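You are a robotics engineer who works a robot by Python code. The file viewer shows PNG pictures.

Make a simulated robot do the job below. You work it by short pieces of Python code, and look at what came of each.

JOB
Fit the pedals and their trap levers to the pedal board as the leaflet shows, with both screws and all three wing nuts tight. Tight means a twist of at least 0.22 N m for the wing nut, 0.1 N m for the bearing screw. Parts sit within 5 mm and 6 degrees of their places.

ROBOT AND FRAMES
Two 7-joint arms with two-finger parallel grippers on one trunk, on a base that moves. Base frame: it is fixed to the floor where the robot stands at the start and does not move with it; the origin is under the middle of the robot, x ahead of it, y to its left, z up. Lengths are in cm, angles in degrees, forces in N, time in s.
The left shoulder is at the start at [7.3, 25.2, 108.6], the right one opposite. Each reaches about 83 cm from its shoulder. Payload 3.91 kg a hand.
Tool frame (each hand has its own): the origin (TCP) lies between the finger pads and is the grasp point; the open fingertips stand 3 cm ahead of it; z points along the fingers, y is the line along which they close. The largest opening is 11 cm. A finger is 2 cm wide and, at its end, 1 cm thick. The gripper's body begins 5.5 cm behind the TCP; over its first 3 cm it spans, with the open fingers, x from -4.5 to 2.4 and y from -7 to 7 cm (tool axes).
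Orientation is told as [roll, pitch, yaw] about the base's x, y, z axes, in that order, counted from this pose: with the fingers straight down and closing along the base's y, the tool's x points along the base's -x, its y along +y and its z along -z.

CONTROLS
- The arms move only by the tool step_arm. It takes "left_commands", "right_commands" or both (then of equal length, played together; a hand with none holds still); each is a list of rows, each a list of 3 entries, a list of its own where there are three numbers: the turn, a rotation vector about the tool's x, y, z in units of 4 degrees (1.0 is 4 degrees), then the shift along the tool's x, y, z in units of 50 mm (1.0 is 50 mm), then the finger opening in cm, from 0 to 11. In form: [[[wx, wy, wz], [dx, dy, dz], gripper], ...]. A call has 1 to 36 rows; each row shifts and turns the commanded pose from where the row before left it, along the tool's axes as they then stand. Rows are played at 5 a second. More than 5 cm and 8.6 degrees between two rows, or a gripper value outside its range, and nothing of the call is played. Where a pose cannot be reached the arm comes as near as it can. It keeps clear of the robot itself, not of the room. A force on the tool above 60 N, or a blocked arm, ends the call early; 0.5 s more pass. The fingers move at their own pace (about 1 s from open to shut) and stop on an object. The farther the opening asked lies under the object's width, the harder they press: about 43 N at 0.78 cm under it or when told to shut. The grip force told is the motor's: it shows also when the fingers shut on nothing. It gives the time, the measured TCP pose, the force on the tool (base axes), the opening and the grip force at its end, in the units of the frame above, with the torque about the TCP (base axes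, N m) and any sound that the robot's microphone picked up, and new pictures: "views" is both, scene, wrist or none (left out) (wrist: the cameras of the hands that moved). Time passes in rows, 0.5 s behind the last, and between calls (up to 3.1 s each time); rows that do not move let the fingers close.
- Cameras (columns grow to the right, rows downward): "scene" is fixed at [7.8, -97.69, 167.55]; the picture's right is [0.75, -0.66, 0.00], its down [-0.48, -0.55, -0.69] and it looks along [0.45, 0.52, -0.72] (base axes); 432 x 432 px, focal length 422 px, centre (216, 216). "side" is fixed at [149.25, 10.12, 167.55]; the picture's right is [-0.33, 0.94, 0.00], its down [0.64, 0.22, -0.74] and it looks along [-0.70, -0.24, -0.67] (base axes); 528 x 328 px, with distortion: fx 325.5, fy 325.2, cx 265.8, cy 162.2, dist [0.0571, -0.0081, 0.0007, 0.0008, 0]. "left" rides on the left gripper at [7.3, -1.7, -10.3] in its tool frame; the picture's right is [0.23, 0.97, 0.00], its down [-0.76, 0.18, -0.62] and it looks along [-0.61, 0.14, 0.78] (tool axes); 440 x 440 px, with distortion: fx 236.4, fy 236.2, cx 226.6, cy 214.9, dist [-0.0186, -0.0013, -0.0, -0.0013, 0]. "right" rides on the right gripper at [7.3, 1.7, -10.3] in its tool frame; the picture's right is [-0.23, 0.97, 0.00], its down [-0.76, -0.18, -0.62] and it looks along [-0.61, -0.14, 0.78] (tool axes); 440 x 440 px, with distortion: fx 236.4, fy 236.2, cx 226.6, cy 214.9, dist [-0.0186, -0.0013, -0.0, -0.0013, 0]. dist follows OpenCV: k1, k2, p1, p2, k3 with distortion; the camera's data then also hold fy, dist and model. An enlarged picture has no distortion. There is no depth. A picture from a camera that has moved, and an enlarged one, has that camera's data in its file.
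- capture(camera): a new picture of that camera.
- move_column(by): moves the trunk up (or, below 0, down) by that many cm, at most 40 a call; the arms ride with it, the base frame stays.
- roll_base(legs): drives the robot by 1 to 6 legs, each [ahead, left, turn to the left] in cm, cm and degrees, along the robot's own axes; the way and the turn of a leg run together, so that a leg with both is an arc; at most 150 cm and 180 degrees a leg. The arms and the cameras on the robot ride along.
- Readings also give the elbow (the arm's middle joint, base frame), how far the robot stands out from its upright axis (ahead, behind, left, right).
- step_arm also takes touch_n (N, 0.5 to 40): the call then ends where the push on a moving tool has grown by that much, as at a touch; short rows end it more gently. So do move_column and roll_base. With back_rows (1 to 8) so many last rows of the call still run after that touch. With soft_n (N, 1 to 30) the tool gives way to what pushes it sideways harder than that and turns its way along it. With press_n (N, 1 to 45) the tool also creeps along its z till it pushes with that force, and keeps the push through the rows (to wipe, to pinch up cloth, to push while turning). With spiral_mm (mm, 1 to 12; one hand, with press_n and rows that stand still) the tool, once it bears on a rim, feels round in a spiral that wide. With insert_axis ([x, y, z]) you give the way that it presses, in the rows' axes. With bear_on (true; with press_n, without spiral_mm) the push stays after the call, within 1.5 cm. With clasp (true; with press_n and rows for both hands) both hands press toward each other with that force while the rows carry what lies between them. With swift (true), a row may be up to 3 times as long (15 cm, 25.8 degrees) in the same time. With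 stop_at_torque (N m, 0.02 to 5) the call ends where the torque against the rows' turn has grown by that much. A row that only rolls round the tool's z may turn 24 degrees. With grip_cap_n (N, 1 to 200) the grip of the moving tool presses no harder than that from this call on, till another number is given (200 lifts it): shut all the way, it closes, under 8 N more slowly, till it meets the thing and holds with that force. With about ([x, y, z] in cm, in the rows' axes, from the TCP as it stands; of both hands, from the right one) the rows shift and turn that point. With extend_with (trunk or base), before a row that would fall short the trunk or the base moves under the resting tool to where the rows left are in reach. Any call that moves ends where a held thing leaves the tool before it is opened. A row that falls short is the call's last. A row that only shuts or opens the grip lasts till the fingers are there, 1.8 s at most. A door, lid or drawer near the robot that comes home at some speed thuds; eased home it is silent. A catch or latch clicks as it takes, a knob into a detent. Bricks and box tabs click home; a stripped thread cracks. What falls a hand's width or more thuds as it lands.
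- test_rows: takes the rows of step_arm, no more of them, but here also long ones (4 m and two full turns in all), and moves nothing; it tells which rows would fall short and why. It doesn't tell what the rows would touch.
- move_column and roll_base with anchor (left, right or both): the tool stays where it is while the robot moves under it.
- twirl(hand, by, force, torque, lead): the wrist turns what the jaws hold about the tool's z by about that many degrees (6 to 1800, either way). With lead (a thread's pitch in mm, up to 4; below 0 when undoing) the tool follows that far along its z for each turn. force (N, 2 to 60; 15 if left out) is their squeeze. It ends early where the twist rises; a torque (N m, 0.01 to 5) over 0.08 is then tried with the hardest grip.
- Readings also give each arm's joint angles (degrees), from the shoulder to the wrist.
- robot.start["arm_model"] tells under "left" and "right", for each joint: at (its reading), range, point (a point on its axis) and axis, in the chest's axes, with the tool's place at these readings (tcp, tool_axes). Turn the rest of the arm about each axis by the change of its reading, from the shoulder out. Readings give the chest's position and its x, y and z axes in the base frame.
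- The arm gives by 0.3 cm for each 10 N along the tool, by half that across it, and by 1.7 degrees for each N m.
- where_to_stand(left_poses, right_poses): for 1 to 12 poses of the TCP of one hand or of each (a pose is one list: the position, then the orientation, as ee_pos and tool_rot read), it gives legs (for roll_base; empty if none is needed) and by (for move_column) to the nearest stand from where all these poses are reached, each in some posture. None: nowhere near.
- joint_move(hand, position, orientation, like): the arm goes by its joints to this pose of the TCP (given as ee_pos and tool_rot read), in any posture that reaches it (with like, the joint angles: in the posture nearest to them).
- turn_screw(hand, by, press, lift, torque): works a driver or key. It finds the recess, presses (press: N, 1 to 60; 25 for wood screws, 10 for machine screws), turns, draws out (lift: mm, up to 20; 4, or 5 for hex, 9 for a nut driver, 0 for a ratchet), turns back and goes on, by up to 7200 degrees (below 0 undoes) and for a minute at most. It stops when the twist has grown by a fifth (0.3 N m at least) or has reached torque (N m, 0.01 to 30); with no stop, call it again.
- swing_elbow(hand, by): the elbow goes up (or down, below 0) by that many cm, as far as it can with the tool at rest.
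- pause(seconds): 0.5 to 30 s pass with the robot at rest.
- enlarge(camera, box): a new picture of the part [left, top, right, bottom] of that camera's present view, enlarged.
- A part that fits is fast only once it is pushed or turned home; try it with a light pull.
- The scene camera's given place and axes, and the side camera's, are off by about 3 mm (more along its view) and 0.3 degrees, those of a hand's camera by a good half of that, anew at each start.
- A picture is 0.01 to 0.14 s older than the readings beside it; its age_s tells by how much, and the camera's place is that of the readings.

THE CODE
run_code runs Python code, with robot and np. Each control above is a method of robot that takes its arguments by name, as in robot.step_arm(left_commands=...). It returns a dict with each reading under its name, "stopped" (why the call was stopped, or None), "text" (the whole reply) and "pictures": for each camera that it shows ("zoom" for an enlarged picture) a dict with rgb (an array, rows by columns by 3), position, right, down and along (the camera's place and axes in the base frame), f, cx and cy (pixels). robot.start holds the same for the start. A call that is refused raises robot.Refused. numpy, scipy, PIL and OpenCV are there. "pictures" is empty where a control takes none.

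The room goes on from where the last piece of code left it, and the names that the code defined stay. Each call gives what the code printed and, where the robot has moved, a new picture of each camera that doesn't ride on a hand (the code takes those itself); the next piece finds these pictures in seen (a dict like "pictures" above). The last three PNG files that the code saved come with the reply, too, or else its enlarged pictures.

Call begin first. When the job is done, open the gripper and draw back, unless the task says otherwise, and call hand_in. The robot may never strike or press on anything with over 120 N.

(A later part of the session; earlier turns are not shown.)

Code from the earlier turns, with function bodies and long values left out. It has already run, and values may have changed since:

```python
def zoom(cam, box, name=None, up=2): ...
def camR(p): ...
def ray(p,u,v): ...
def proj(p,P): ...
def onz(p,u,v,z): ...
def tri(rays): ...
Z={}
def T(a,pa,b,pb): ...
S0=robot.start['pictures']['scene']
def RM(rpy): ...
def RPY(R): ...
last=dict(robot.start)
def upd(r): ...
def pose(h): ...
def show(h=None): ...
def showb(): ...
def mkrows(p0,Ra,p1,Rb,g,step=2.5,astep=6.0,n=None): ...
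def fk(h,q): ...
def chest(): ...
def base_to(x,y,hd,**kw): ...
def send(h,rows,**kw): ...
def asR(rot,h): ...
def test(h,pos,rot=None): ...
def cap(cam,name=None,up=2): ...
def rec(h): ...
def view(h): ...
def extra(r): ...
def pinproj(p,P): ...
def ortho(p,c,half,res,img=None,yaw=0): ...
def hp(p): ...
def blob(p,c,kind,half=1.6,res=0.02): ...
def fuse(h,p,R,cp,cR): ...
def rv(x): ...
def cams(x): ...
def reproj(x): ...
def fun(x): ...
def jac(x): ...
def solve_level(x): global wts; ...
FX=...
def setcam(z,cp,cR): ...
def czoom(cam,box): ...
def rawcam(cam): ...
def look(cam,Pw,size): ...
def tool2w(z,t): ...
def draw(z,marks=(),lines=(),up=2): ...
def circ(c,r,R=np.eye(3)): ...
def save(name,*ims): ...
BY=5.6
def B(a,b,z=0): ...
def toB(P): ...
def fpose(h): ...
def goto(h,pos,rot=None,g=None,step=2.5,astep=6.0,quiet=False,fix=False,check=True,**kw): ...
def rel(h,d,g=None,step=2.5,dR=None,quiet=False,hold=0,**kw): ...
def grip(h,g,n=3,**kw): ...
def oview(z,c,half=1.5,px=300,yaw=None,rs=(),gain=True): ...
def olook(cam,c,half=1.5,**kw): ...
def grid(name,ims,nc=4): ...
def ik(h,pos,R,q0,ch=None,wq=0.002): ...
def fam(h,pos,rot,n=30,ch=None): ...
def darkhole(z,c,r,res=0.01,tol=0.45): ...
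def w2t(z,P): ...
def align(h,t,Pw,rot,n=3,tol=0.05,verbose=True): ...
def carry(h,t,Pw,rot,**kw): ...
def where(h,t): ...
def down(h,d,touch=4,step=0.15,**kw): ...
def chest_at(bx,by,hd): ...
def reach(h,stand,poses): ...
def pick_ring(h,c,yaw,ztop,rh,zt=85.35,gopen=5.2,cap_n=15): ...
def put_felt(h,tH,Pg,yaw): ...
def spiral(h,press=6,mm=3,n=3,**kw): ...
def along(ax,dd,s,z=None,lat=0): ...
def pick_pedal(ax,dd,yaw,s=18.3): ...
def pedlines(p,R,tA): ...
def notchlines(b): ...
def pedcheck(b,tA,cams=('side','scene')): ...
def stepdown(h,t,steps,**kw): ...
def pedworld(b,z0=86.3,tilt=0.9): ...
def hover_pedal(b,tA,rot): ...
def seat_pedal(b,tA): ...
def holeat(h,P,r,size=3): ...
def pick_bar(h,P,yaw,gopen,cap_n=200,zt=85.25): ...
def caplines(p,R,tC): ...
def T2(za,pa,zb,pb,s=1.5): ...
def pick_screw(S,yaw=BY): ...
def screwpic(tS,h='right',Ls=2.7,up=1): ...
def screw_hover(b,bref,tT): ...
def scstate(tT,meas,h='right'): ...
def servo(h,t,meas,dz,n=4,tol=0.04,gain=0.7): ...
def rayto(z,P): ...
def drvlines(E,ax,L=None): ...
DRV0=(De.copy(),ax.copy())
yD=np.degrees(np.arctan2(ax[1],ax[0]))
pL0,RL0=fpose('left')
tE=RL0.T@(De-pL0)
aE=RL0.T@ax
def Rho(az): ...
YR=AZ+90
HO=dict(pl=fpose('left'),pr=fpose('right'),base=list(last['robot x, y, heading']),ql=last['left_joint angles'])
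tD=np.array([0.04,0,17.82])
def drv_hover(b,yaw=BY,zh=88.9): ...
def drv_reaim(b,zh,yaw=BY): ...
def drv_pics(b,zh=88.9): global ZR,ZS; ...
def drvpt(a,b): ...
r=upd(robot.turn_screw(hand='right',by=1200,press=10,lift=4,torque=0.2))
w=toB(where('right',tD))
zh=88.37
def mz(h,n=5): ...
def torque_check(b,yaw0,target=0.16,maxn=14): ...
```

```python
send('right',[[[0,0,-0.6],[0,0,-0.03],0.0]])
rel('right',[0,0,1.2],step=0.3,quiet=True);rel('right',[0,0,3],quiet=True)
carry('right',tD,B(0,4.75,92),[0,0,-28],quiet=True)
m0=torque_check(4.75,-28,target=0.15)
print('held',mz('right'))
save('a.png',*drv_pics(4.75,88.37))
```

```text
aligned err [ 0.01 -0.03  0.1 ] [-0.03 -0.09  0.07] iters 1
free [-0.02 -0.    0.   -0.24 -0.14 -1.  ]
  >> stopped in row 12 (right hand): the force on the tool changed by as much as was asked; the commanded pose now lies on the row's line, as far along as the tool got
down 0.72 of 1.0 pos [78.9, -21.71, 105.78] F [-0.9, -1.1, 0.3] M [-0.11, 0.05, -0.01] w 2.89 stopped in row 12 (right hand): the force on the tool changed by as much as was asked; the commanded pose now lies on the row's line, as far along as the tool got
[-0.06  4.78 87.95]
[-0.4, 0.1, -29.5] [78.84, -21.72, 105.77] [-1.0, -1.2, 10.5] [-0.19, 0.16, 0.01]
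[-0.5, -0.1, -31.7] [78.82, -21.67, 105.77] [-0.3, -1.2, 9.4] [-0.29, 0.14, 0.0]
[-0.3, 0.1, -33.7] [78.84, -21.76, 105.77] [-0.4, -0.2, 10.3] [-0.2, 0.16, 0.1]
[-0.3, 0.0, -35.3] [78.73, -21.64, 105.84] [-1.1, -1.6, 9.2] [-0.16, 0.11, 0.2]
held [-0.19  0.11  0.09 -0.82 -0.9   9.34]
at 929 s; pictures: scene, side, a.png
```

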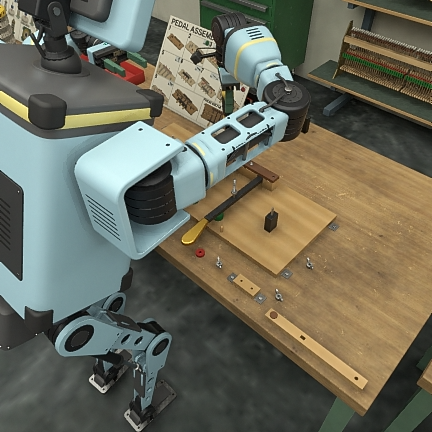

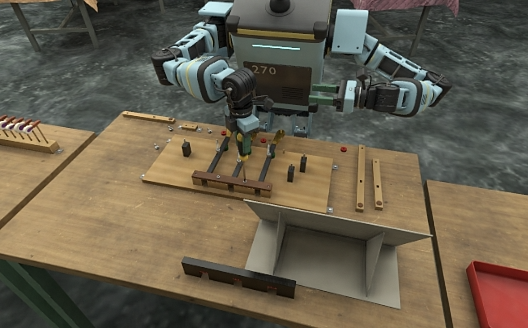

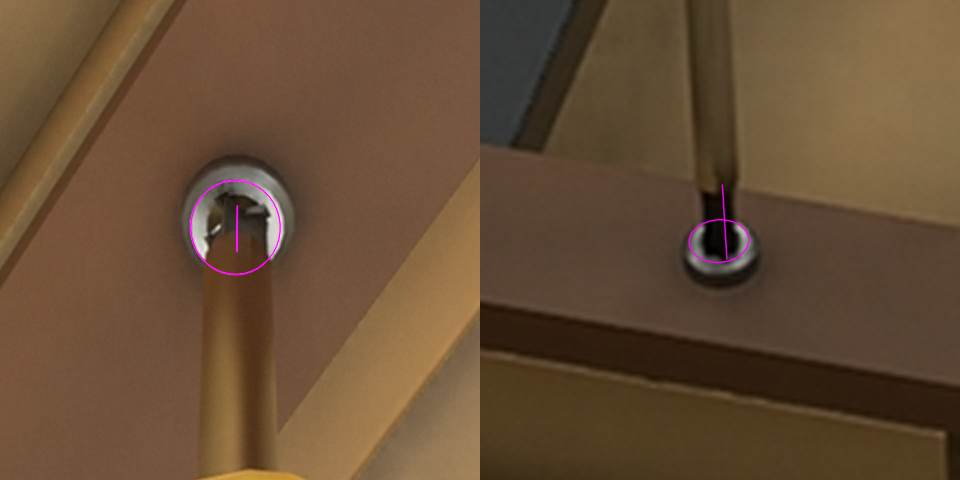

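```python
for i in range(3):
    r=upd(robot.step_arm(right_commands=[[[0,0,0.4],[0,0,0],0.0],[[0,0,0],[0,0,0],0.0],[[0,0,0],[0,0,0],0.0]],press_n=10));extra(r)
    print(last['right_tool_rot'],last['right_moment']);m=mz('right');print('held',m)
    if m[2]>0.135: break
send('right',[[[0,0,-0.6],[0,0,-0.03],0.0]])
rel('right',[0,0,1.2],step=0.3,quiet=True);rel('right',[0,0,2],quiet=True)
carry('right',tD,B(0,0,92.5),[0,0,BY],quiet=True)
ims=[oview(look('right',B(0,b,88.37),3),B(0,b,88.37),0.9,px=300) for b in(4.75,-4.75)]
save('a.png',*ims,draw(look('side',B(0,0,88),8),up=2)[170:470,250:850])
```

```text
[0.0, -0.4, -37.0] [-0.22, 0.11, 0.22]
held [-0.22  0.11  0.12 -0.8  -1.78  9.9 ]
[-0.3, 0.1, -38.6] [-0.18, 0.15, 0.17]
held [-0.18  0.14  0.11 -0.72 -1.34  9.5 ]
[-0.2, -0.2, -40.3] [-0.16, 0.1, 0.08]
held [-0.2   0.12  0.12 -0.42 -1.14  9.78]
at 943 s; pictures: scene, side, a.png
```

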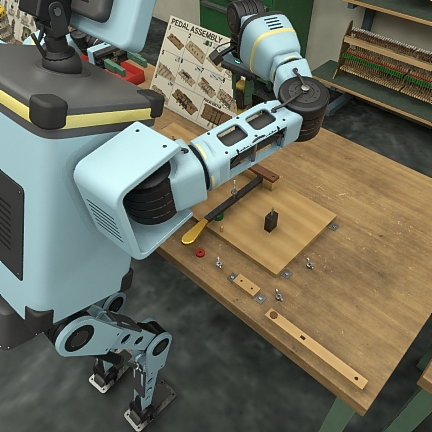

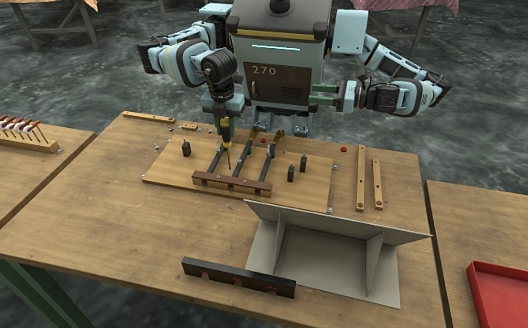

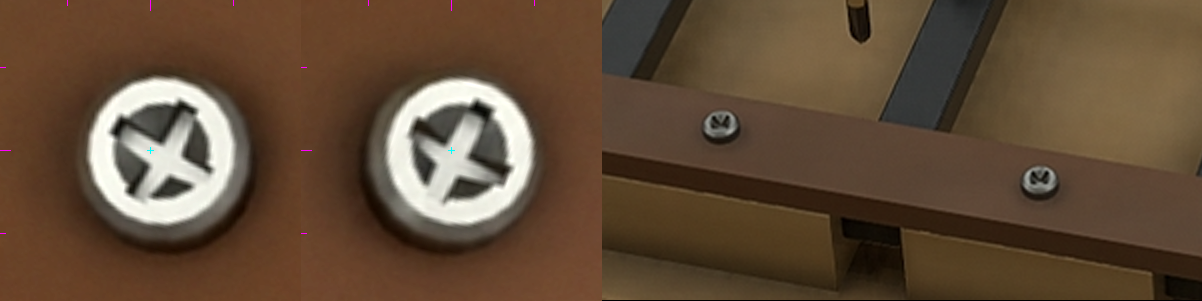

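```python
def snug(b,yaw0,target=0.17,maxn=14):
    h='right'
    carry(h,tD,B(0,b,91),[0,0,yaw0],quiet=True)
    carry(h,tD,B(0,b,89.0),[0,0,yaw0],step=1,quiet=True)
    align(h,tD,B(0,b,88.75),[0,0,yaw0],n=3)
    r=down(h,1.0,touch=6,step=0.08);w=toB(where(h,tD));print(w)
    if w[2]>88.15: print('not in recess');return
    for i in range(maxn):
        r=upd(robot.step_arm(right_commands=[[[0,0,0.6],[0,0,0],0.0],[[0,0,0],[0,0,0],0.0],[[0,0,0],[0,0,0],0.0]],press_n=13));extra(r)
        e=last['right_moment'][2];m=mz(h,5);print(last['right_tool_rot'],last['right_ee_pos'][2],'end',e,'held',m)
        if m[2]>target: break
    send(h,[[[0,0,-0.6],[0,0,-0.03],0.0]])
    rel(h,[0,0,1.2],step=0.3,quiet=True);rel(h,[0,0,2],quiet=True)
snug(4.75,-33)
carry('right',tD,B(0,0,92.5),[0,0,BY],quiet=True)
ims=[oview(look('right',B(0,b,88.37),3),B(0,b,88.37),0.9,px=300) for b in(4.75,-4.75)]
save('a.png',*ims)
```

```text
aligned err [-0.02 -0.02 -0.02] [ 0.   -0.12 -0.34] iters 3
  >> stopped in row 13 (right hand): the force on the tool changed by as much as was asked; the commanded pose now lies on the row's line, as far along as the tool got
down 0.76 of 1.0 pos [78.71, -21.78, 105.85] F [-0.1, 0.5, 0.3] M [0.14, 0.04, 0.02] w 2.89 stopped in row 13 (right hand): the force on the tool changed by as much as was asked; the commanded pose now lies on the row's line, as far along as the tool got
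[-0.15  4.91 88.04]
[0.0, 0.0, -35.2] 105.85 end -0.01 held [ 0.02  0.15  0.02 -0.68  0.28 13.38]
[0.2, 0.0, -37.6] 105.75 end 0.11 held [ 0.09  0.07  0.01 -0.18  0.24 10.98]
[0.1, 0.0, -40.1] 105.73 end 0.18 held [ 0.02  0.14  0.11 -0.56 -0.2  13.  ]
[0.0, 0.1, -42.3] 105.83 end 0.15 held [ 0.07  0.12  0.1  -0.66  0.36 10.6 ]
[0.2, 0.3, -44.4] 105.92 end 0.13 held [ 0.06  0.1   0.12 -0.34  0.2  12.82]
[0.1, 0.1, -46.9] 105.79 end 0.16 held [ 0.02  0.09  0.16 -0.22 -0.28 12.68]
[-0.1, 0.2, -49.4] 105.87 end 0.15 held [ 0.05  0.11  0.16 -0.5  -0.12 10.92]
[0.2, -0.1, -51.6] 105.84 end 0.25 held [ 0.08  0.02  0.17 -0.16  0.54 10.6 ]
[0.1, 0.1, -53.9] 105.89 end 0.17 held [ 0.06  0.04  0.18 -0.54  0.34 10.76]
at 988 s; pictures: scene, side, a.png
```

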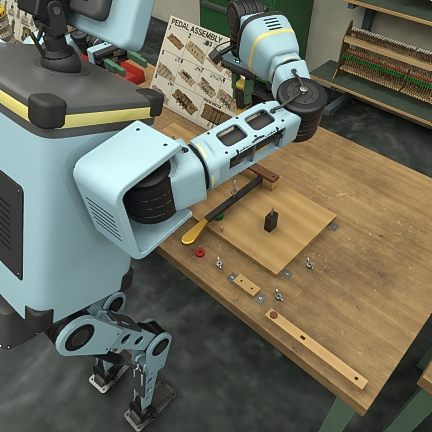

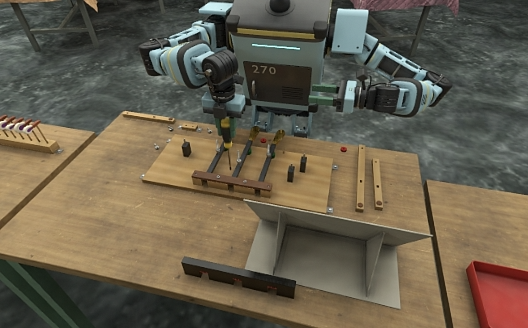

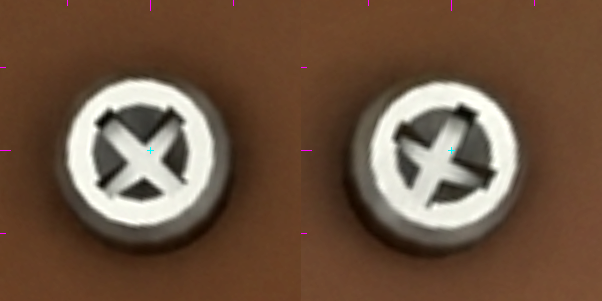

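```python
snug(-4.75,-31,target=0.175)
carry('right',tD,B(0,0,92.5),[0,0,BY],quiet=True)
ims=[oview(look('right',B(0,b,88.37),3),B(0,b,88.37),0.9,px=300) for b in(4.75,-4.75)]
save('a.png',*ims)
```

```text
aligned err [-0.05  0.13 -0.07] [-0.02 -0.17  0.22] iters 3
  >> stopped in row 13 (right hand): the force on the tool changed by as much as was asked; the commanded pose now lies on the row's line, as far along as the tool got
down 0.78 of 1.0 pos [79.77, -31.29, 105.83] F [0.6, 0.0, 0.6] M [0.0, -0.01, -0.01] w 2.89 stopped in row 13 (right hand): the force on the tool changed by as much as was asked; the commanded pose now lies on the row's line, as far along as the tool got
[ 0.   -4.76 88.04]
[0.1, 0.1, -33.3] 105.83 end -0.02 held [-0.1   0.07  0.02 -0.56 -0.04 11.82]
[-0.2, 0.0, -35.9] 105.86 end 0.03 held [-0.08  0.14  0.03 -0.64 -0.26 11.86]
[-0.2, 0.0, -38.3] 105.86 end 0.2 held [-0.05  0.12  0.09 -0.6  -0.36 11.78]
[-0.1, 0.0, -40.4] 105.86 end 0.2 held [-0.06  0.13  0.13 -0.8  -0.58 11.98]
[0.0, -0.3, -42.4] 105.75 end 0.19 held [-0.11  0.07  0.17 -0.12 -0.4  12.02]
[0.1, -0.1, -45.4] 105.75 end 0.17 held [-0.1   0.07  0.1  -0.44 -0.9  12.32]
[-0.1, 0.0, -47.5] 105.8 end 0.2 held [-0.11  0.07  0.14 -0.52 -0.82 11.9 ]
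[-0.1, -0.2, -49.6] 105.8 end 0.21 held [-0.12  0.07  0.11 -0.36 -0.46 12.38]
[-0.1, 0.2, -52.5] 105.62 end 0.25 held [-0.06  0.14  0.12 -0.78 -0.24 11.74]
[0.1, 0.3, -54.4] 105.62 end 0.24 held [-0.06  0.15  0.21 -0.84 -0.4  11.32]
at 1035 s; pictures: scene, side, a.png
```

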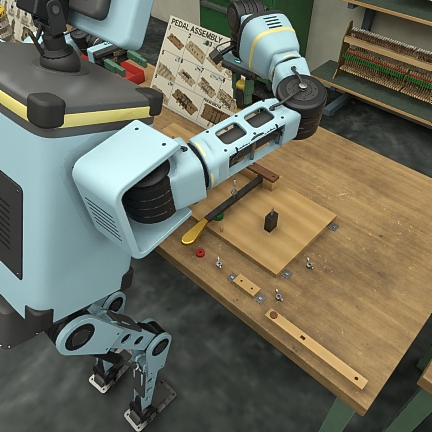

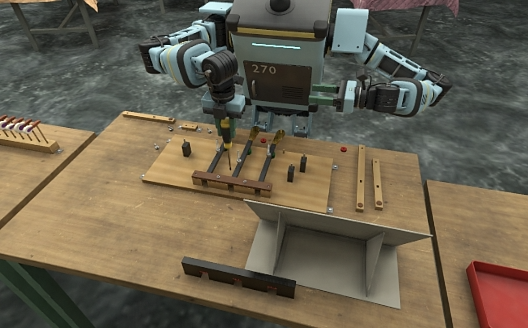

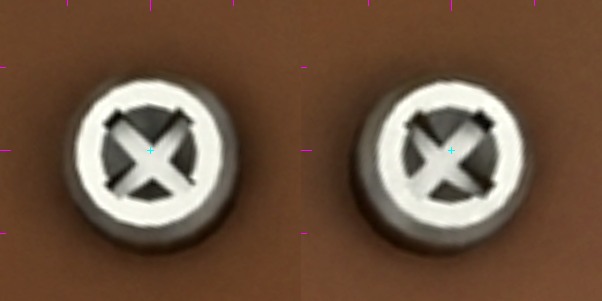

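```python
rel('right',[0,0,8],quiet=True)
goto('right',[68,-26,119],[0,0,YR],quiet=True)
r=base_to(22.7,-10.9,5.7)
pr,Rr=HO['pr'];pl,Rl=HO['pl']
goto('right',pr+[0,0,3],Rr,quiet=True);goto('right',pr,Rr,quiet=True);align('right',[0,0,0],pr,Rr,n=2)
goto('left',pl-Rl[:,2]*9,Rl,g=5.4,fix=True)
goto('left',pl-Rl[:,2]*5,Rl,step=1,quiet=True);align('left',[0,0,0],pl-Rl[:,2]*5,Rl,n=2)
p,R=fpose('right');ln=drvlines(p+R@[0,0,-2.8],R[:,2],20.65)
zl=czoom('left',[110,20,350,260]);zs=look('side',p+R@[0,0,6],36)
save('a.png',draw(zl,[],ln,1.2),draw(zs,[],ln,1.6)[:,200:700])
```

```text
base [23.25, -11.04, 5.8] chest [26.05, -10.55, 119.98] [0.9323, 0.091, -0.3501] trunk [-45.1, 6.4] out [45.9, 28.0, 63.3, 41.4]
aligned err [ 0.01 -0.04 -0.01] [0.06 0.04 0.11] iters 0
L pos [63.68, 1.75, 112.0] rot [2.6, 86.8, 94.4] F [0.3, 0.5, 0.2] M [0.03, -0.02, 0.01] w 5.35 gf 0.1 elb [40.83, 40.1, 103.94] q [63.7, 49.1, -42.6, 117.4, -47.2, 46.9, -59.0]
aligned err [ 0.02 -0.07 -0.01] [ 0.04 -0.08 -0.06] iters 2
at 1045 s; pictures: scene, side, a.png
```

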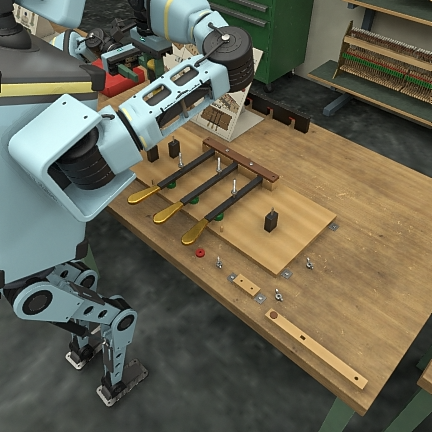

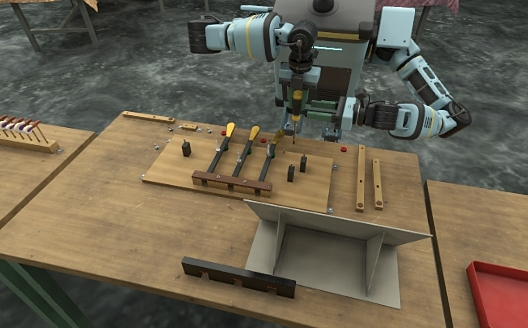

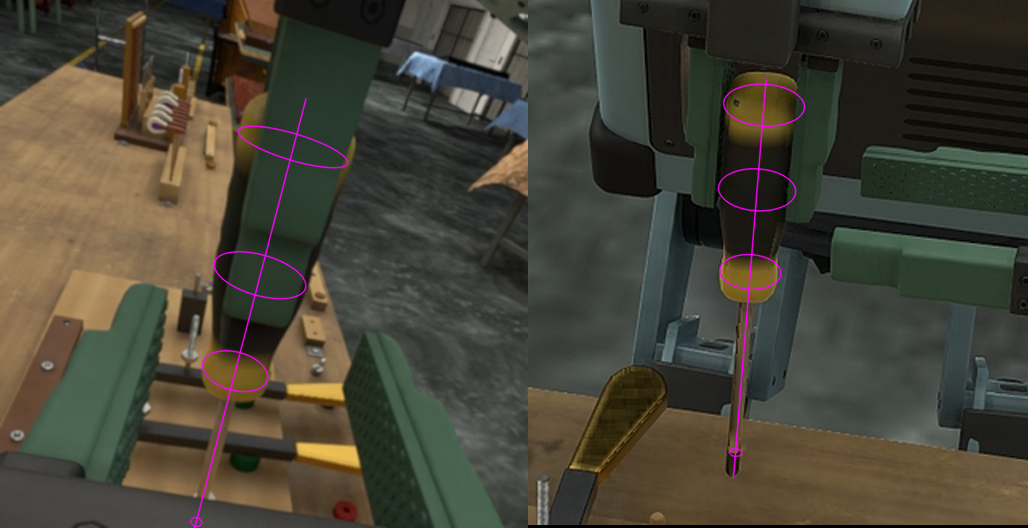

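```python
r=goto('left',pl,Rl,step=0.6,quiet=True,touch_n=5);assert not r['stopped']
align('left',[0,0,0],pl,Rl,n=2)
grip('left',0,n=6,grip_cap_n=200);show('right')
assert 3.0<last['left_grip_width']<3.5
grip('right',4.8,n=4)
r=rel('right',[0,0,9],step=1.0,touch_n=6);assert not r['stopped']
goto('right',[62,-36,120],[0,0,BY],quiet=True)
p,R=fpose('left')
zs=look('side',p+R@(tE+aE*10),40);zc=look('scene',p+R@(tE+aE*10),25)
save('a.png',draw(zs,[],drvlines(p+R@tE,R@aE),1.5)[:,200:600],draw(zc,[],drvlines(p+R@tE,R@aE),1.15))
```

```text
aligned err [-0.13 -0.04  0.07] [-0.11  0.05  0.26] iters 2
L pos [64.02, -7.15, 111.42] rot [-7.4, 86.9, 84.7] F [0.5, 0.2, 0.6] M [0.0, -0.03, 0.01] w 3.23 gf 42.9 elb [46.08, 35.45, 103.36] q [71.0, 38.6, -54.6, 117.2, -60.2, 36.1, -50.1]
R pos [64.16, -8.9, 114.33] rot [-0.5, -0.1, 1.9] F [-0.1, -0.4, -0.3] M [0.0, -0.03, 0.01] w 2.89 gf 43.4 elb [62.33, -39.33, 128.77] q [126.6, 17.0, -84.4, 101.5, 107.3, -97.2, 90.1]
R pos [64.05, -9.05, 114.25] rot [-0.5, -0.1, 1.9] F [-0.1, -1.0, -0.2] M [-0.02, -0.02, -0.03] w 4.78 gf 0.0 elb [62.12, -39.23, 128.98] q [126.6, 17.2, -84.3, 101.8, 107.3, -97.2, 90.2]
R pos [64.24, -9.06, 123.34] rot [-0.2, -0.1, 1.8] F [0.2, -0.6, 0.1] M [0.02, 0.0, 0.0] w 4.78 gf 0.0 elb [60.19, -38.69, 134.19] q [137.8, 15.5, -83.1, 92.5, 117.3, -102.2, 85.3]
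at 1059 s; pictures: scene, side, a.png
```

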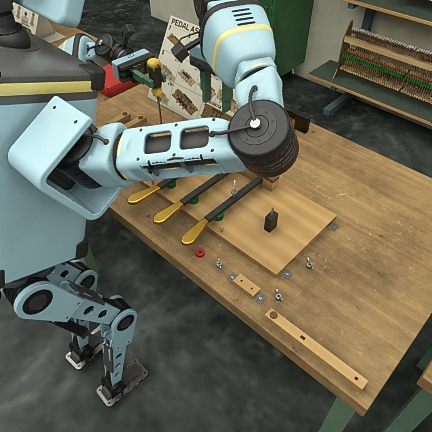

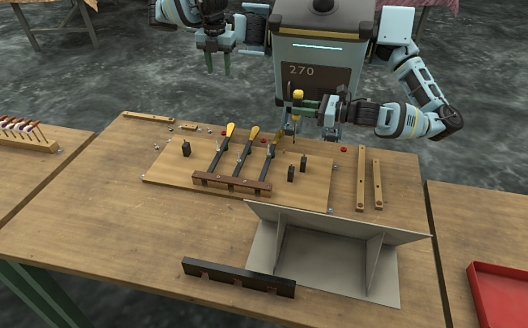

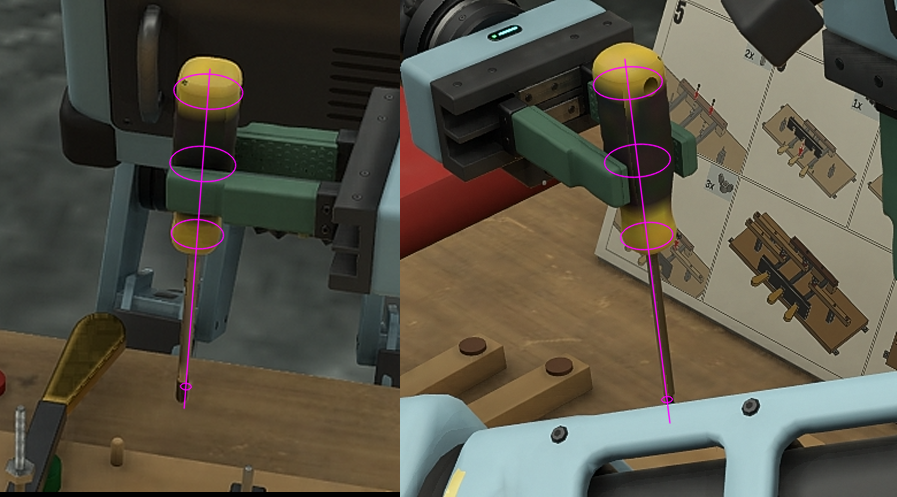

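```python
goto('left',[66,5,112],[0,0,yD],astep=5,quiet=True)
goto('left',[74,16,102],[0,0,yD],quiet=True)
goto('left',pL0+[0,0,6],RL0,quiet=True)
goto('left',pL0+[0,0,1.2],RL0,step=1,quiet=True);align('left',[0,0,0],pL0+[0,0,1.2],RL0,n=2)
r=down('left',1.35,touch=3,step=0.12)
grip('left',4.2,n=4)
rel('left',[0,0,2.5],step=0.5,quiet=True);rel('left',[0,0,10],quiet=True)
goto('left',[62,18,108],[0,0,60],quiet=True)
zt=look('scene',[77.5,21,83.5],24);zs=look('side',[77.5,21,83.5],30)
save('a.png',draw(zt,[],drvlines(*DRV0),1.15),draw(zs,[],drvlines(*DRV0),1.5))
```

```text
aligned err [ 0.02 -0.06  0.04] [-0.38  0.09 -0.15] iters 2
  >> stopped in row 12 (left hand): the force on the tool changed by as much as was asked; the commanded pose now lies on the row's line, as far along as the tool got
down 1.21 of 1.35 pos [78.38, 17.58, 85.21] F [-1.3, 0.8, -0.1] M [0.02, 0.02, -0.01] w 3.18 stopped in row 12 (left hand): the force on the tool changed by as much as was asked; the commanded pose now lies on the row's line, as far along as the tool got
L pos [78.38, 17.58, 85.21] rot [0.0, -0.4, 94.4] F [1.1, 0.3, -0.4] M [-0.04, -0.02, 0.01] w 4.15 gf 0.0 elb [52.62, 32.91, 112.12] q [96.7, 32.7, -93.0, 73.3, -98.7, 76.7, -49.3]
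at 1078 s; pictures: scene, side, a.png
```

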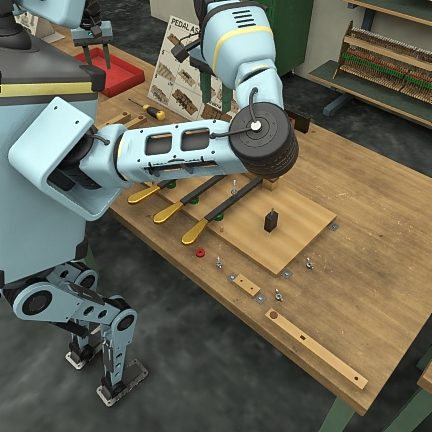

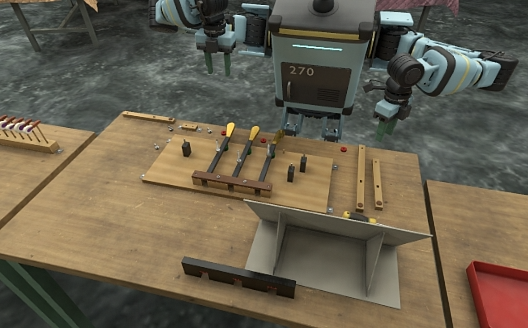

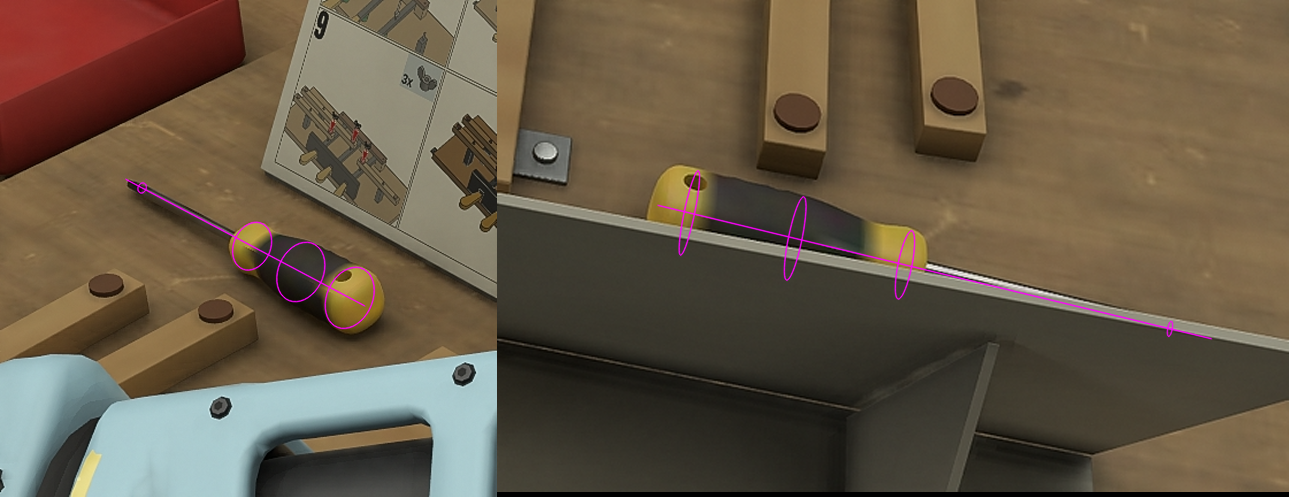

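```python
goto('right',[58,-52,108],[0,0,BY],g=5,quiet=True)
zg1=look('side',[110.5,-19,85.5],20);zg2=look('side',[109,-3,85.5],20);zg3=look('scene',[110.5,-19,85.5],23)
save('a.png',draw(zg1,up=1.3),draw(zg2,up=1.3));save('b.png',draw(zg3,up=1.5),draw(czoom('scene',[160,62,232,134]),up=1.5))
```

```text
at 1080 s; pictures: scene, side, a.png, b.png
```

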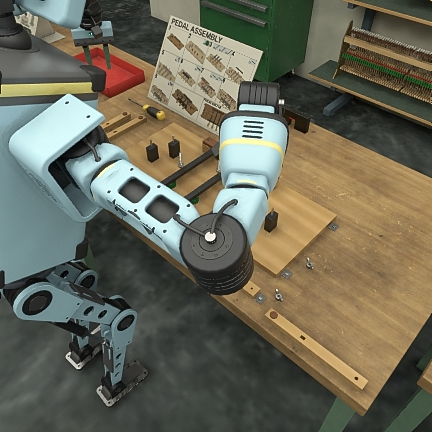

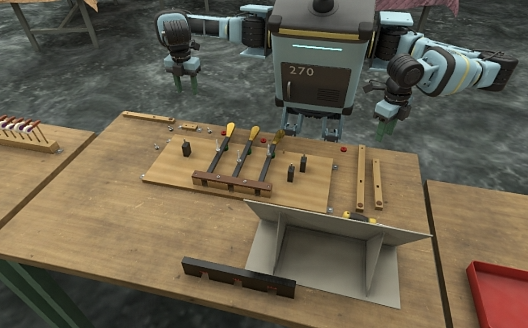

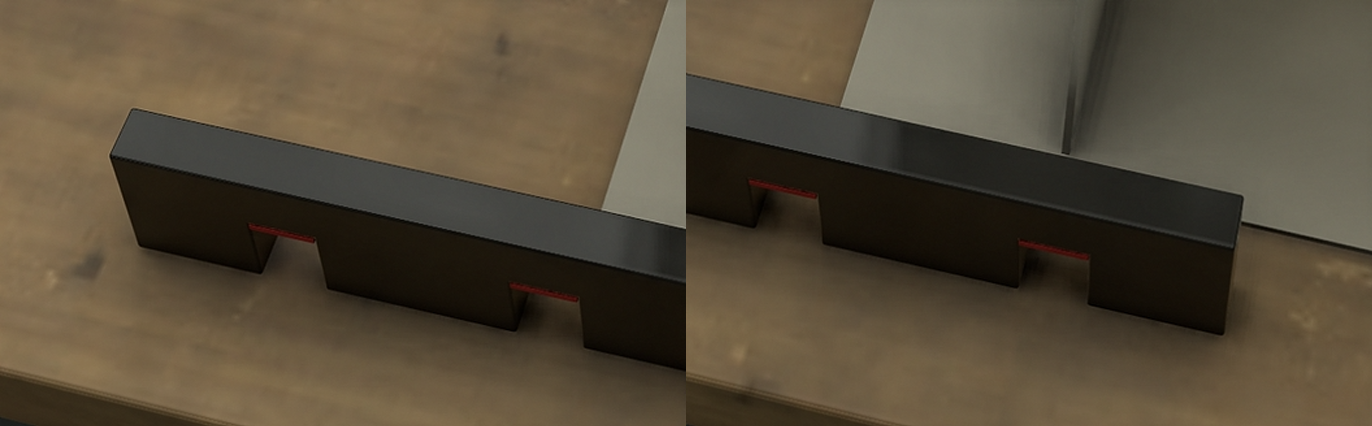

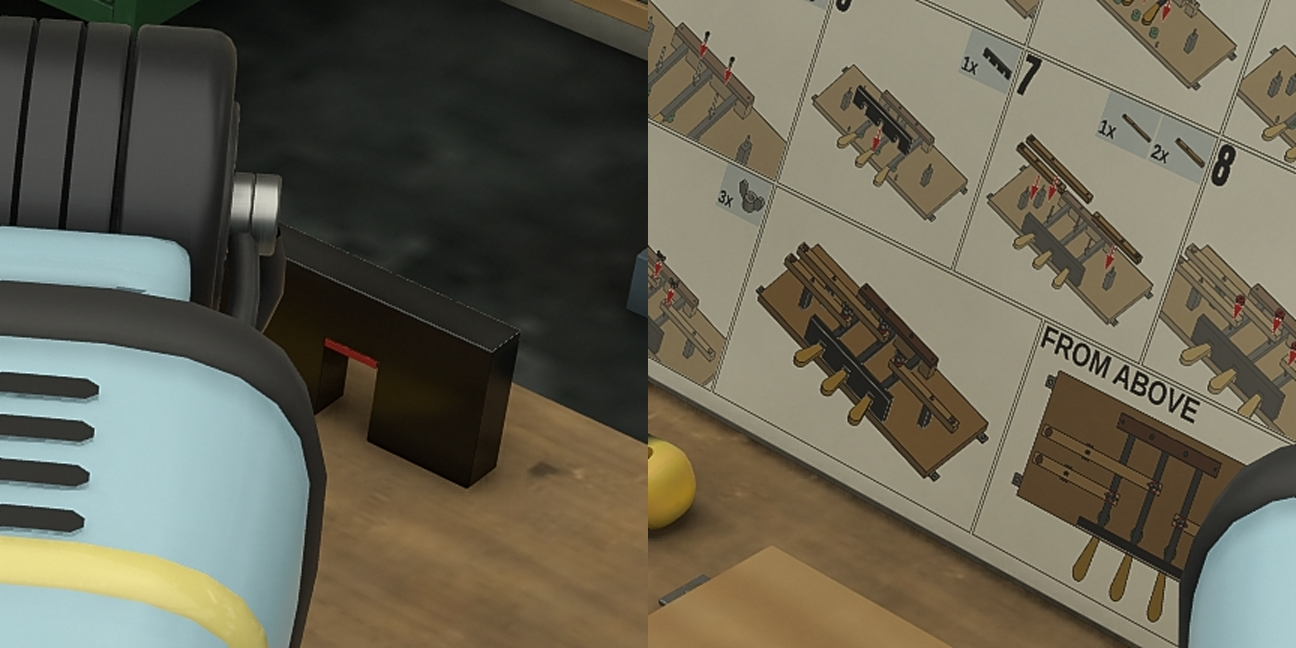

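```python
g1=lambda u,v:ray(zg1,u/1.3,v/1.3);g2=lambda u,v:ray(zg2,(u-686)/1.3,v/1.3);g3=lambda u,v:ray(zg3,u/1.5,v/1.5)
A1,e=tri([g1(132,108),g3(492,352)]);print('top near',A1,e)
A2,e=tri([g1(110,156),g3(521,330)]);print('top far',A2,e)
A3,e=tri([g1(139,245),g3(496,467)]);print('bot far',A3,e)
zt_=(A1[2]+A2[2])/2
def oz(r,z): return r[0]+r[1]*(z-r[0][2])/r[1][2]
A4=oz(g2(1243,196),zt_);A5=oz(g2(1235,246),zt_);print(A4,A5)
pts=[oz(g1(139,245),81.98),oz(g1(261,274),81.98),oz(g1(328,289),81.98),oz(g1(517,331),81.98),oz(g1(583,347),81.98),oz(g2(1018,288),81.98),oz(g2(1089,304),81.98),oz(g2(1224,334),81.98)]
d=pts[-1]-pts[0];print(np.degrees(np.arctan2(d[1],d[0])),[round(float(np.linalg.norm(p-pts[0])),2) for p in pts]);print(pts[0],pts[-1])
print('leaf corner',tri([ray(setcam(S0,*FX['scene']),262.8,51.3),ray(setcam(Z['d3'],*FX['side']),16,186)]))
for st in [(33,-20,38),(32,-16,42),(33,-22,42)]:
    print(st);reach('right',st,[[111,-20,88.8,0,0,-84],[111,-20,88.8,0,0,96],[110.5,-16,88.8,0,0,96]])
```

```text
top near [110.48 -26.85  88.11] [0.02, 0.02]
top far [112.39 -26.63  88.12] [0.03, 0.03]
bot far [112.36 -26.67  82.03] [0.03, 0.03]
[107.36   3.89  88.11] [109.11   4.1   88.11]
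95.85646876892716 [0.0, 4.7, 7.23, 14.25, 16.67, 23.72, 26.23, 30.93]
[112.32 -26.67  81.98] [109.16   4.1   81.98]
leaf corner (array([102.42, -11.67, 108.51]), [0.01, 0.01])
(33, -20, 38)
   [111, -20, 88.8, 0, 0, -84] err 0.0 [100.  41. -93.  40.  92. -78. 121.] elb [ 85. -36. 114.]
   [111, -20, 88.8, 0, 0, 96] err 0.0 [100.  41. -92.  40.  92. -78. -59.] elb [ 85. -36. 114.]
   [110.5, -16, 88.8, 0, 0, 96] err 0.0 [100.  34. -92.  34.  92. -78. -58.] elb [ 85. -32. 114.]
(32, -16, 42)
   [111, -20, 88.8, 0, 0, -84] err 0.0 [100.  53. -94.  48.  94. -76. 121.] elb [ 85. -35. 115.]
   [111, -20, 88.8, 0, 0, 96] err 0.0 [ 99.  53. -93.  48.  93. -77. -59.] elb [ 85. -35. 115.]
   [110.5, -16, 88.8, 0, 0, 96] err 0.0 [100.  48. -93.  46.  92. -77. -57.] elb [ 85. -33. 115.]
(33, -22, 42)
   [111, -20, 88.8, 0, 0, -84] err 0.0 [100.  46. -93.  46.  93. -77. 125.] elb [ 86. -37. 115.]
   [111, -20, 88.8, 0, 0, 96] err 0.0 [100.  46. -92.  46.  92. -77. -55.] elb [ 86. -37. 114.]
   [110.5, -16, 88.8, 0, 0, 96] err 0.0 [100.  40. -92.  41.  92. -78. -54.] elb [ 86. -34. 114.]
at 1080 s; pictures: none, as the robot has not moved
```

```python
GC=np.array([109.85,-11.4,88.11]);dG=95.85
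r=upd(robot.move_column(by=4));showb()
r=base_to(28,-20,40)
zb1=look('scene',[42,-30,86],40);zb2=look('side',[42,-30,86],60)
save('a.png',draw(zb1,up=1.4),draw(zb2,up=1.5));show()
for st in [(32,-19,40),(33,-20,40),(34,-20,40)]:
    print(st);reach('right',st,[[110.7,-19.9,88.7,0,0,96]])
```

```text
base [23.26, -11.04, 5.8] chest [23.77, -10.89, 124.07] [0.969, 0.0948, -0.2284] trunk [-48.9, 2.5] out [47.3, 28.0, 57.1, 65.3]
base [27.93, -20.02, 39.7] chest [28.42, -19.65, 124.1] [0.7487, 0.6225, -0.2278] trunk [-48.9, 2.5] out [47.1, 28.0, 57.1, 65.3]
L pos [43.62, 25.99, 112.08] rot [-0.4, 0.1, 94.1] F [-0.2, -0.2, 0.4] M [0.02, -0.03, 0.01] w 4.15 gf 0.0 elb [15.54, 34.09, 120.13] q [90.9, 51.3, -61.4, 115.3, -89.0, 109.9, -63.4]
R pos [79.78, -34.36, 111.98] rot [-0.2, 0.0, 39.5] F [0.6, -0.1, 0.2] M [-0.01, 0.01, -0.02] w 4.97 gf 0.0 elb [68.32, -62.36, 125.3] q [79.9, 92.6, -53.2, 125.5, 98.7, -100.5, 34.3]
(32, -19, 40)
   [110.7, -19.9, 88.7, 0, 0, 96] err 0.43 [ 86.  29. -73.  11.  78. -76. -75.] elb [ 81. -28. 115.]
(33, -20, 40)
   [110.7, -19.9, 88.7, 0, 0, 96] err 0.02 [ 85.  32. -73.  19.  78. -77. -69.] elb [ 83. -31. 115.]
(34, -20, 40)
   [110.7, -19.9, 88.7, 0, 0, 96] err 0.01 [ 83.  37. -73.  32.  78. -78. -62.] elb [ 84. -34. 115.]
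at 1084 s; pictures: scene, side, a.png
```

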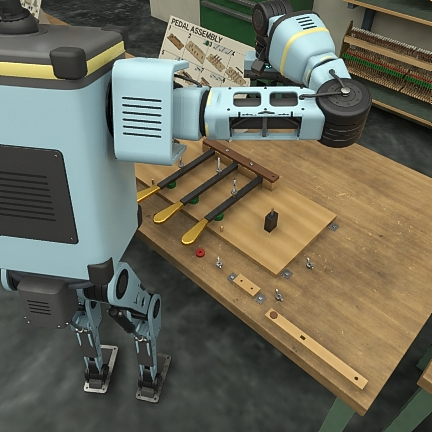

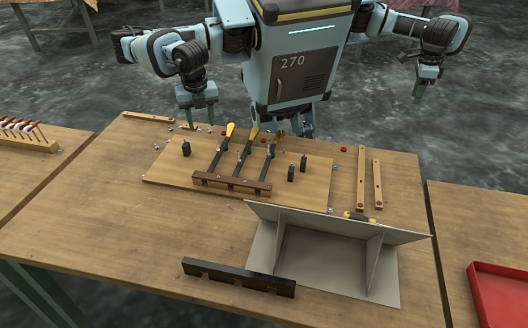

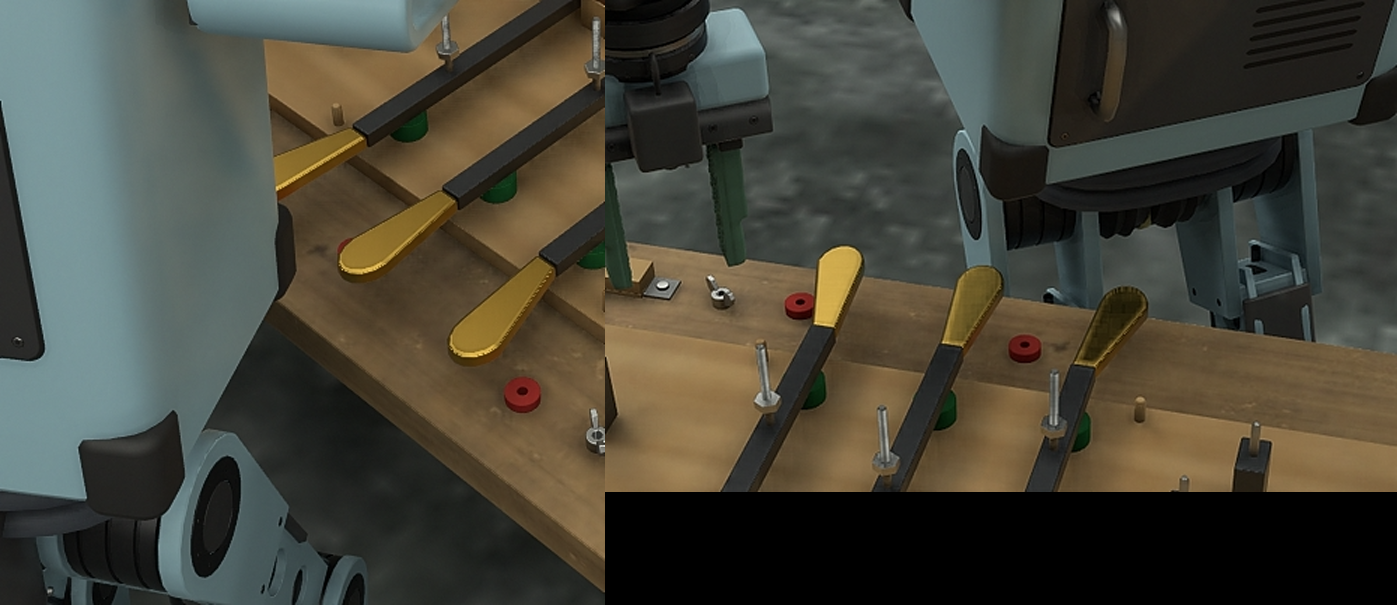

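```python
print('corner bottom',tri([ray(zb1,138/1.4,519/1.4),ray(zb2,405/1.5,200/1.5)]))
print('hip disc',tri([ray(zb1,215/1.4,505/1.4),ray(zb2,360/1.5,182/1.5)]))
print('hip top',tri([ray(zb1,208/1.4,430/1.4),ray(zb2,357/1.5,130/1.5)]))
print('toe M',tri([ray(zb1,350/1.4,265/1.4),ray(zb2,380/1.5,267/1.5)]))
```

```text
corner bottom (array([ 26.59, -34.11,  79.84]), [0.82, 0.82])
hip disc (array([ 29.82, -37.53,  82.46]), [0.09, 0.09])
hip top (array([ 31.02, -36.99,  88.36]), [0.27, 0.27])
toe M (array([ 45.99, -29.84,  86.72]), [0.07, 0.07])
at 1084 s; pictures: none, as the robot has not moved
```

```python
print('front corner bottom',tri([ray(zb1,283/1.4,298/1.4),ray(zb2,405/1.5,200/1.5)]))
c,C=chest();print(c,C[:,0])
Hp=np.array([29.82,-37.53,82.46]);Rb=rv([0,0,-39.7]);print('hip rel base',Rb@(Hp-[27.93,-20.02,0]))
Cr=tri([ray(zb1,283/1.4,298/1.4),ray(zb2,405/1.5,200/1.5)])[0];print('corner rel base',Rb@(Cr-[27.93,-20.02,0]))
zb3=look('scene',[36,-33,70],60)
edge=[[39.5-.105*y,y,z] for y,z in[(-50,82),(-10,82),(-10,78),(-50,78)]]
save('a.png',draw(zb3,[Hp],[edge],1.4))
```

```text
front corner bottom (array([ 40.07, -30.38,  88.47]), [0.49, 0.49])
[ 28.42 -19.65 124.1 ] [ 0.75  0.62 -0.23]
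hip rel base [ -9.73 -14.68  82.46]
corner rel base [  2.72 -15.72  88.47]
at 1084 s; pictures: a.png
```

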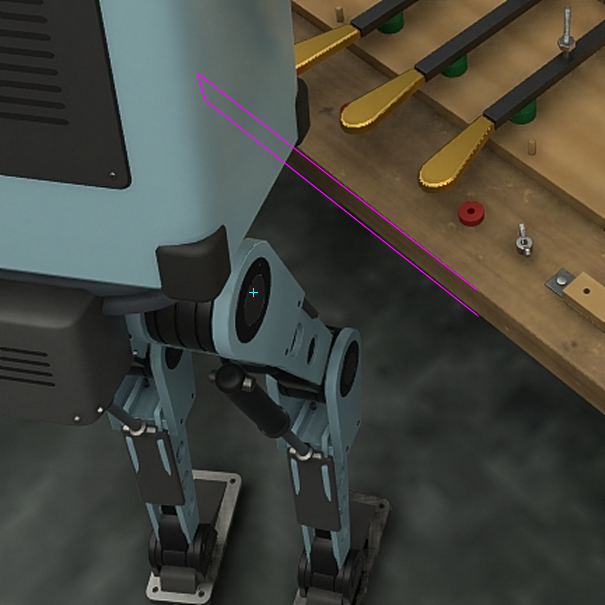

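```python
r=upd(robot.move_column(by=-4));showb()
r=base_to(29.8,-18,45)
reach('right',last['robot x, y, heading'],[[110.7,-19.9,88.7,0,0,96]])
goto('right',[98,-36,104],[0,0,dG],g=6,quiet=True)
goto('right',[110,-32,101],[0,0,dG],quiet=True)
Pg=along(GC,dG,-8.5)
goto('right',[Pg[0],Pg[1]-2,97],[0,0,dG],fix=True)
o,z=olook('right',along(GC,dG,-13.5),3,px=450,yaw=dG)
zs=look('side',[104,-18,104],40)
save('a.png',o,draw(zs,up=1.37))
```

```text
base [27.93, -20.02, 39.8] chest [30.24, -18.01, 120.01] [0.7192, 0.5985, -0.353] trunk [-44.9, 6.5] out [47.1, 28.0, 57.1, 65.2]
base [30.03, -17.84, 44.7] chest [31.94, -15.68, 119.85] [0.6631, 0.6599, -0.3534] trunk [-45.0, 6.5] out [47.2, 28.0, 57.1, 65.3]
   [110.7, -19.9, 88.7, 0, 0, 96] err 0.01 [ 86.  50. -58.  42.  70. -86. -64.] elb [ 83. -34. 111.]
R pos [110.63, -21.85, 97.05] rot [0.0, 0.0, 95.9] F [-0.6, 0.1, 0.3] M [-0.03, -0.02, 0.0] w 5.97 gf 0.0 elb [83.4, -35.47, 111.76] q [83.5, 51.6, -35.7, 49.8, 55.9, -102.0, -64.7]
at 1093 s; pictures: scene, side, a.png
```

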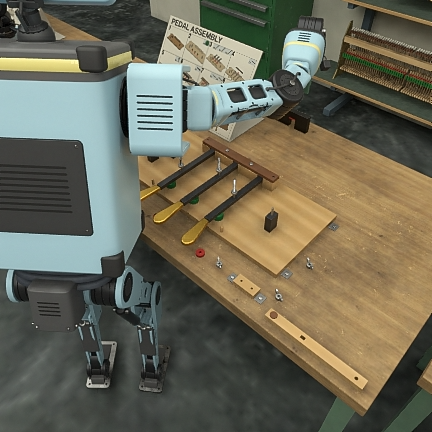

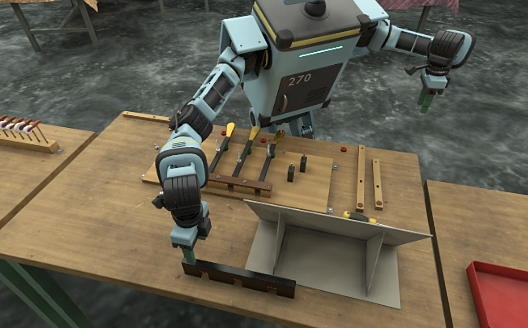

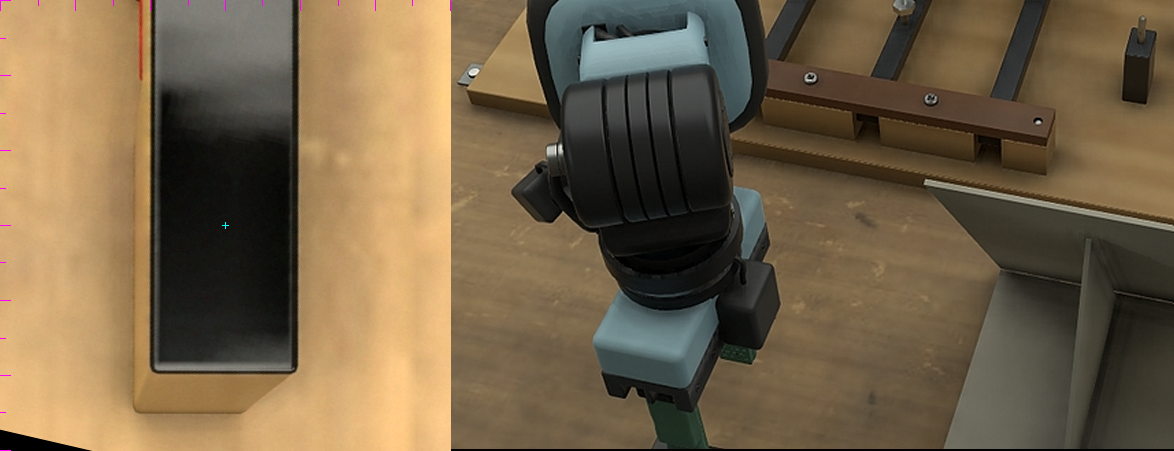

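```python
h='right';Pq=np.array([Pg[0],Pg[1],88.7])
goto(h,Pq+[0,0,4.5],[0,0,dG],g=4.4,step=1.5,quiet=True,touch_n=6)
align(h,[0,0,0],Pq+[0,0,4],[0,0,dG],n=2)
r=down(h,4,touch=4,step=0.5);assert not r['stopped']
align(h,[0,0,0],Pq,[0,0,dG],n=1)
grip(h,0,n=6,grip_cap_n=200)
Ge=along(GC,dG,-15.48)
o1,z=olook(h,Ge,1.6,px=400,yaw=dG);tGe=w2t(z,Ge);print(tGe)
rel(h,[0,0,2.5],step=0.4,hold=3)
p,R=pose(h);z2=look(h,p+R@tGe,4.2);o2=oview(z2,tool2w(z2,tGe),1.6,px=400,yaw=dG)
def guidelines(p,R,tGe):
    f=lambda s,l,d=0:p+R@(tGe+[-s,l,d])
    return [[f(s,l) for s,l in[(0,.98),(31,.98),(31,-.98),(0,-.98),(0,.98)]]]+[[f(s,l,d) for s,d in[(0,0),(0,6.13),(31,6.13),(31,0)]] for l in(.98,-.98)]
p,R=fpose(h)
save('a.png',o1,o2);save('b.png',draw(look('side',p+R@(tGe+[-15.5,0,3]),40),[],guidelines(p,R,tGe*[1,0,1]),2))
```

```text
aligned err [-0.01 -0.   -0.07] [ 0.03 -0.05  0.32] iters 2
down 4.0 of 4 pos [110.66, -19.86, 88.75] F [-0.3, 0.5, -0.3] M [-0.03, -0.01, 0.03] w 4.38 None
aligned err [0.04 0.08 0.02] [-0.23  0.28 -0.17] iters 1
R pos [110.67, -19.91, 88.66] rot [-0.3, -0.3, 96.0] F [0.1, 0.0, 1.3] M [0.01, 0.04, -0.04] w 1.96 gf 43.1 elb [82.45, -33.06, 108.44] q [78.7, 46.1, -36.1, 41.9, 54.1, -91.6, -66.4]
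[6.94 0.01 0.56]
R pos [110.77, -19.97, 91.14] rot [-0.2, 0.0, 96.0] F [0.2, 0.3, -2.6] M [-0.18, -0.03, 0.04] w 1.96 gf 43.0 elb [82.84, -33.43, 109.17] q [80.1, 47.2, -35.8, 44.5, 53.9, -94.9, -65.4]
at 1102 s; pictures: scene, side, a.png, b.png
```

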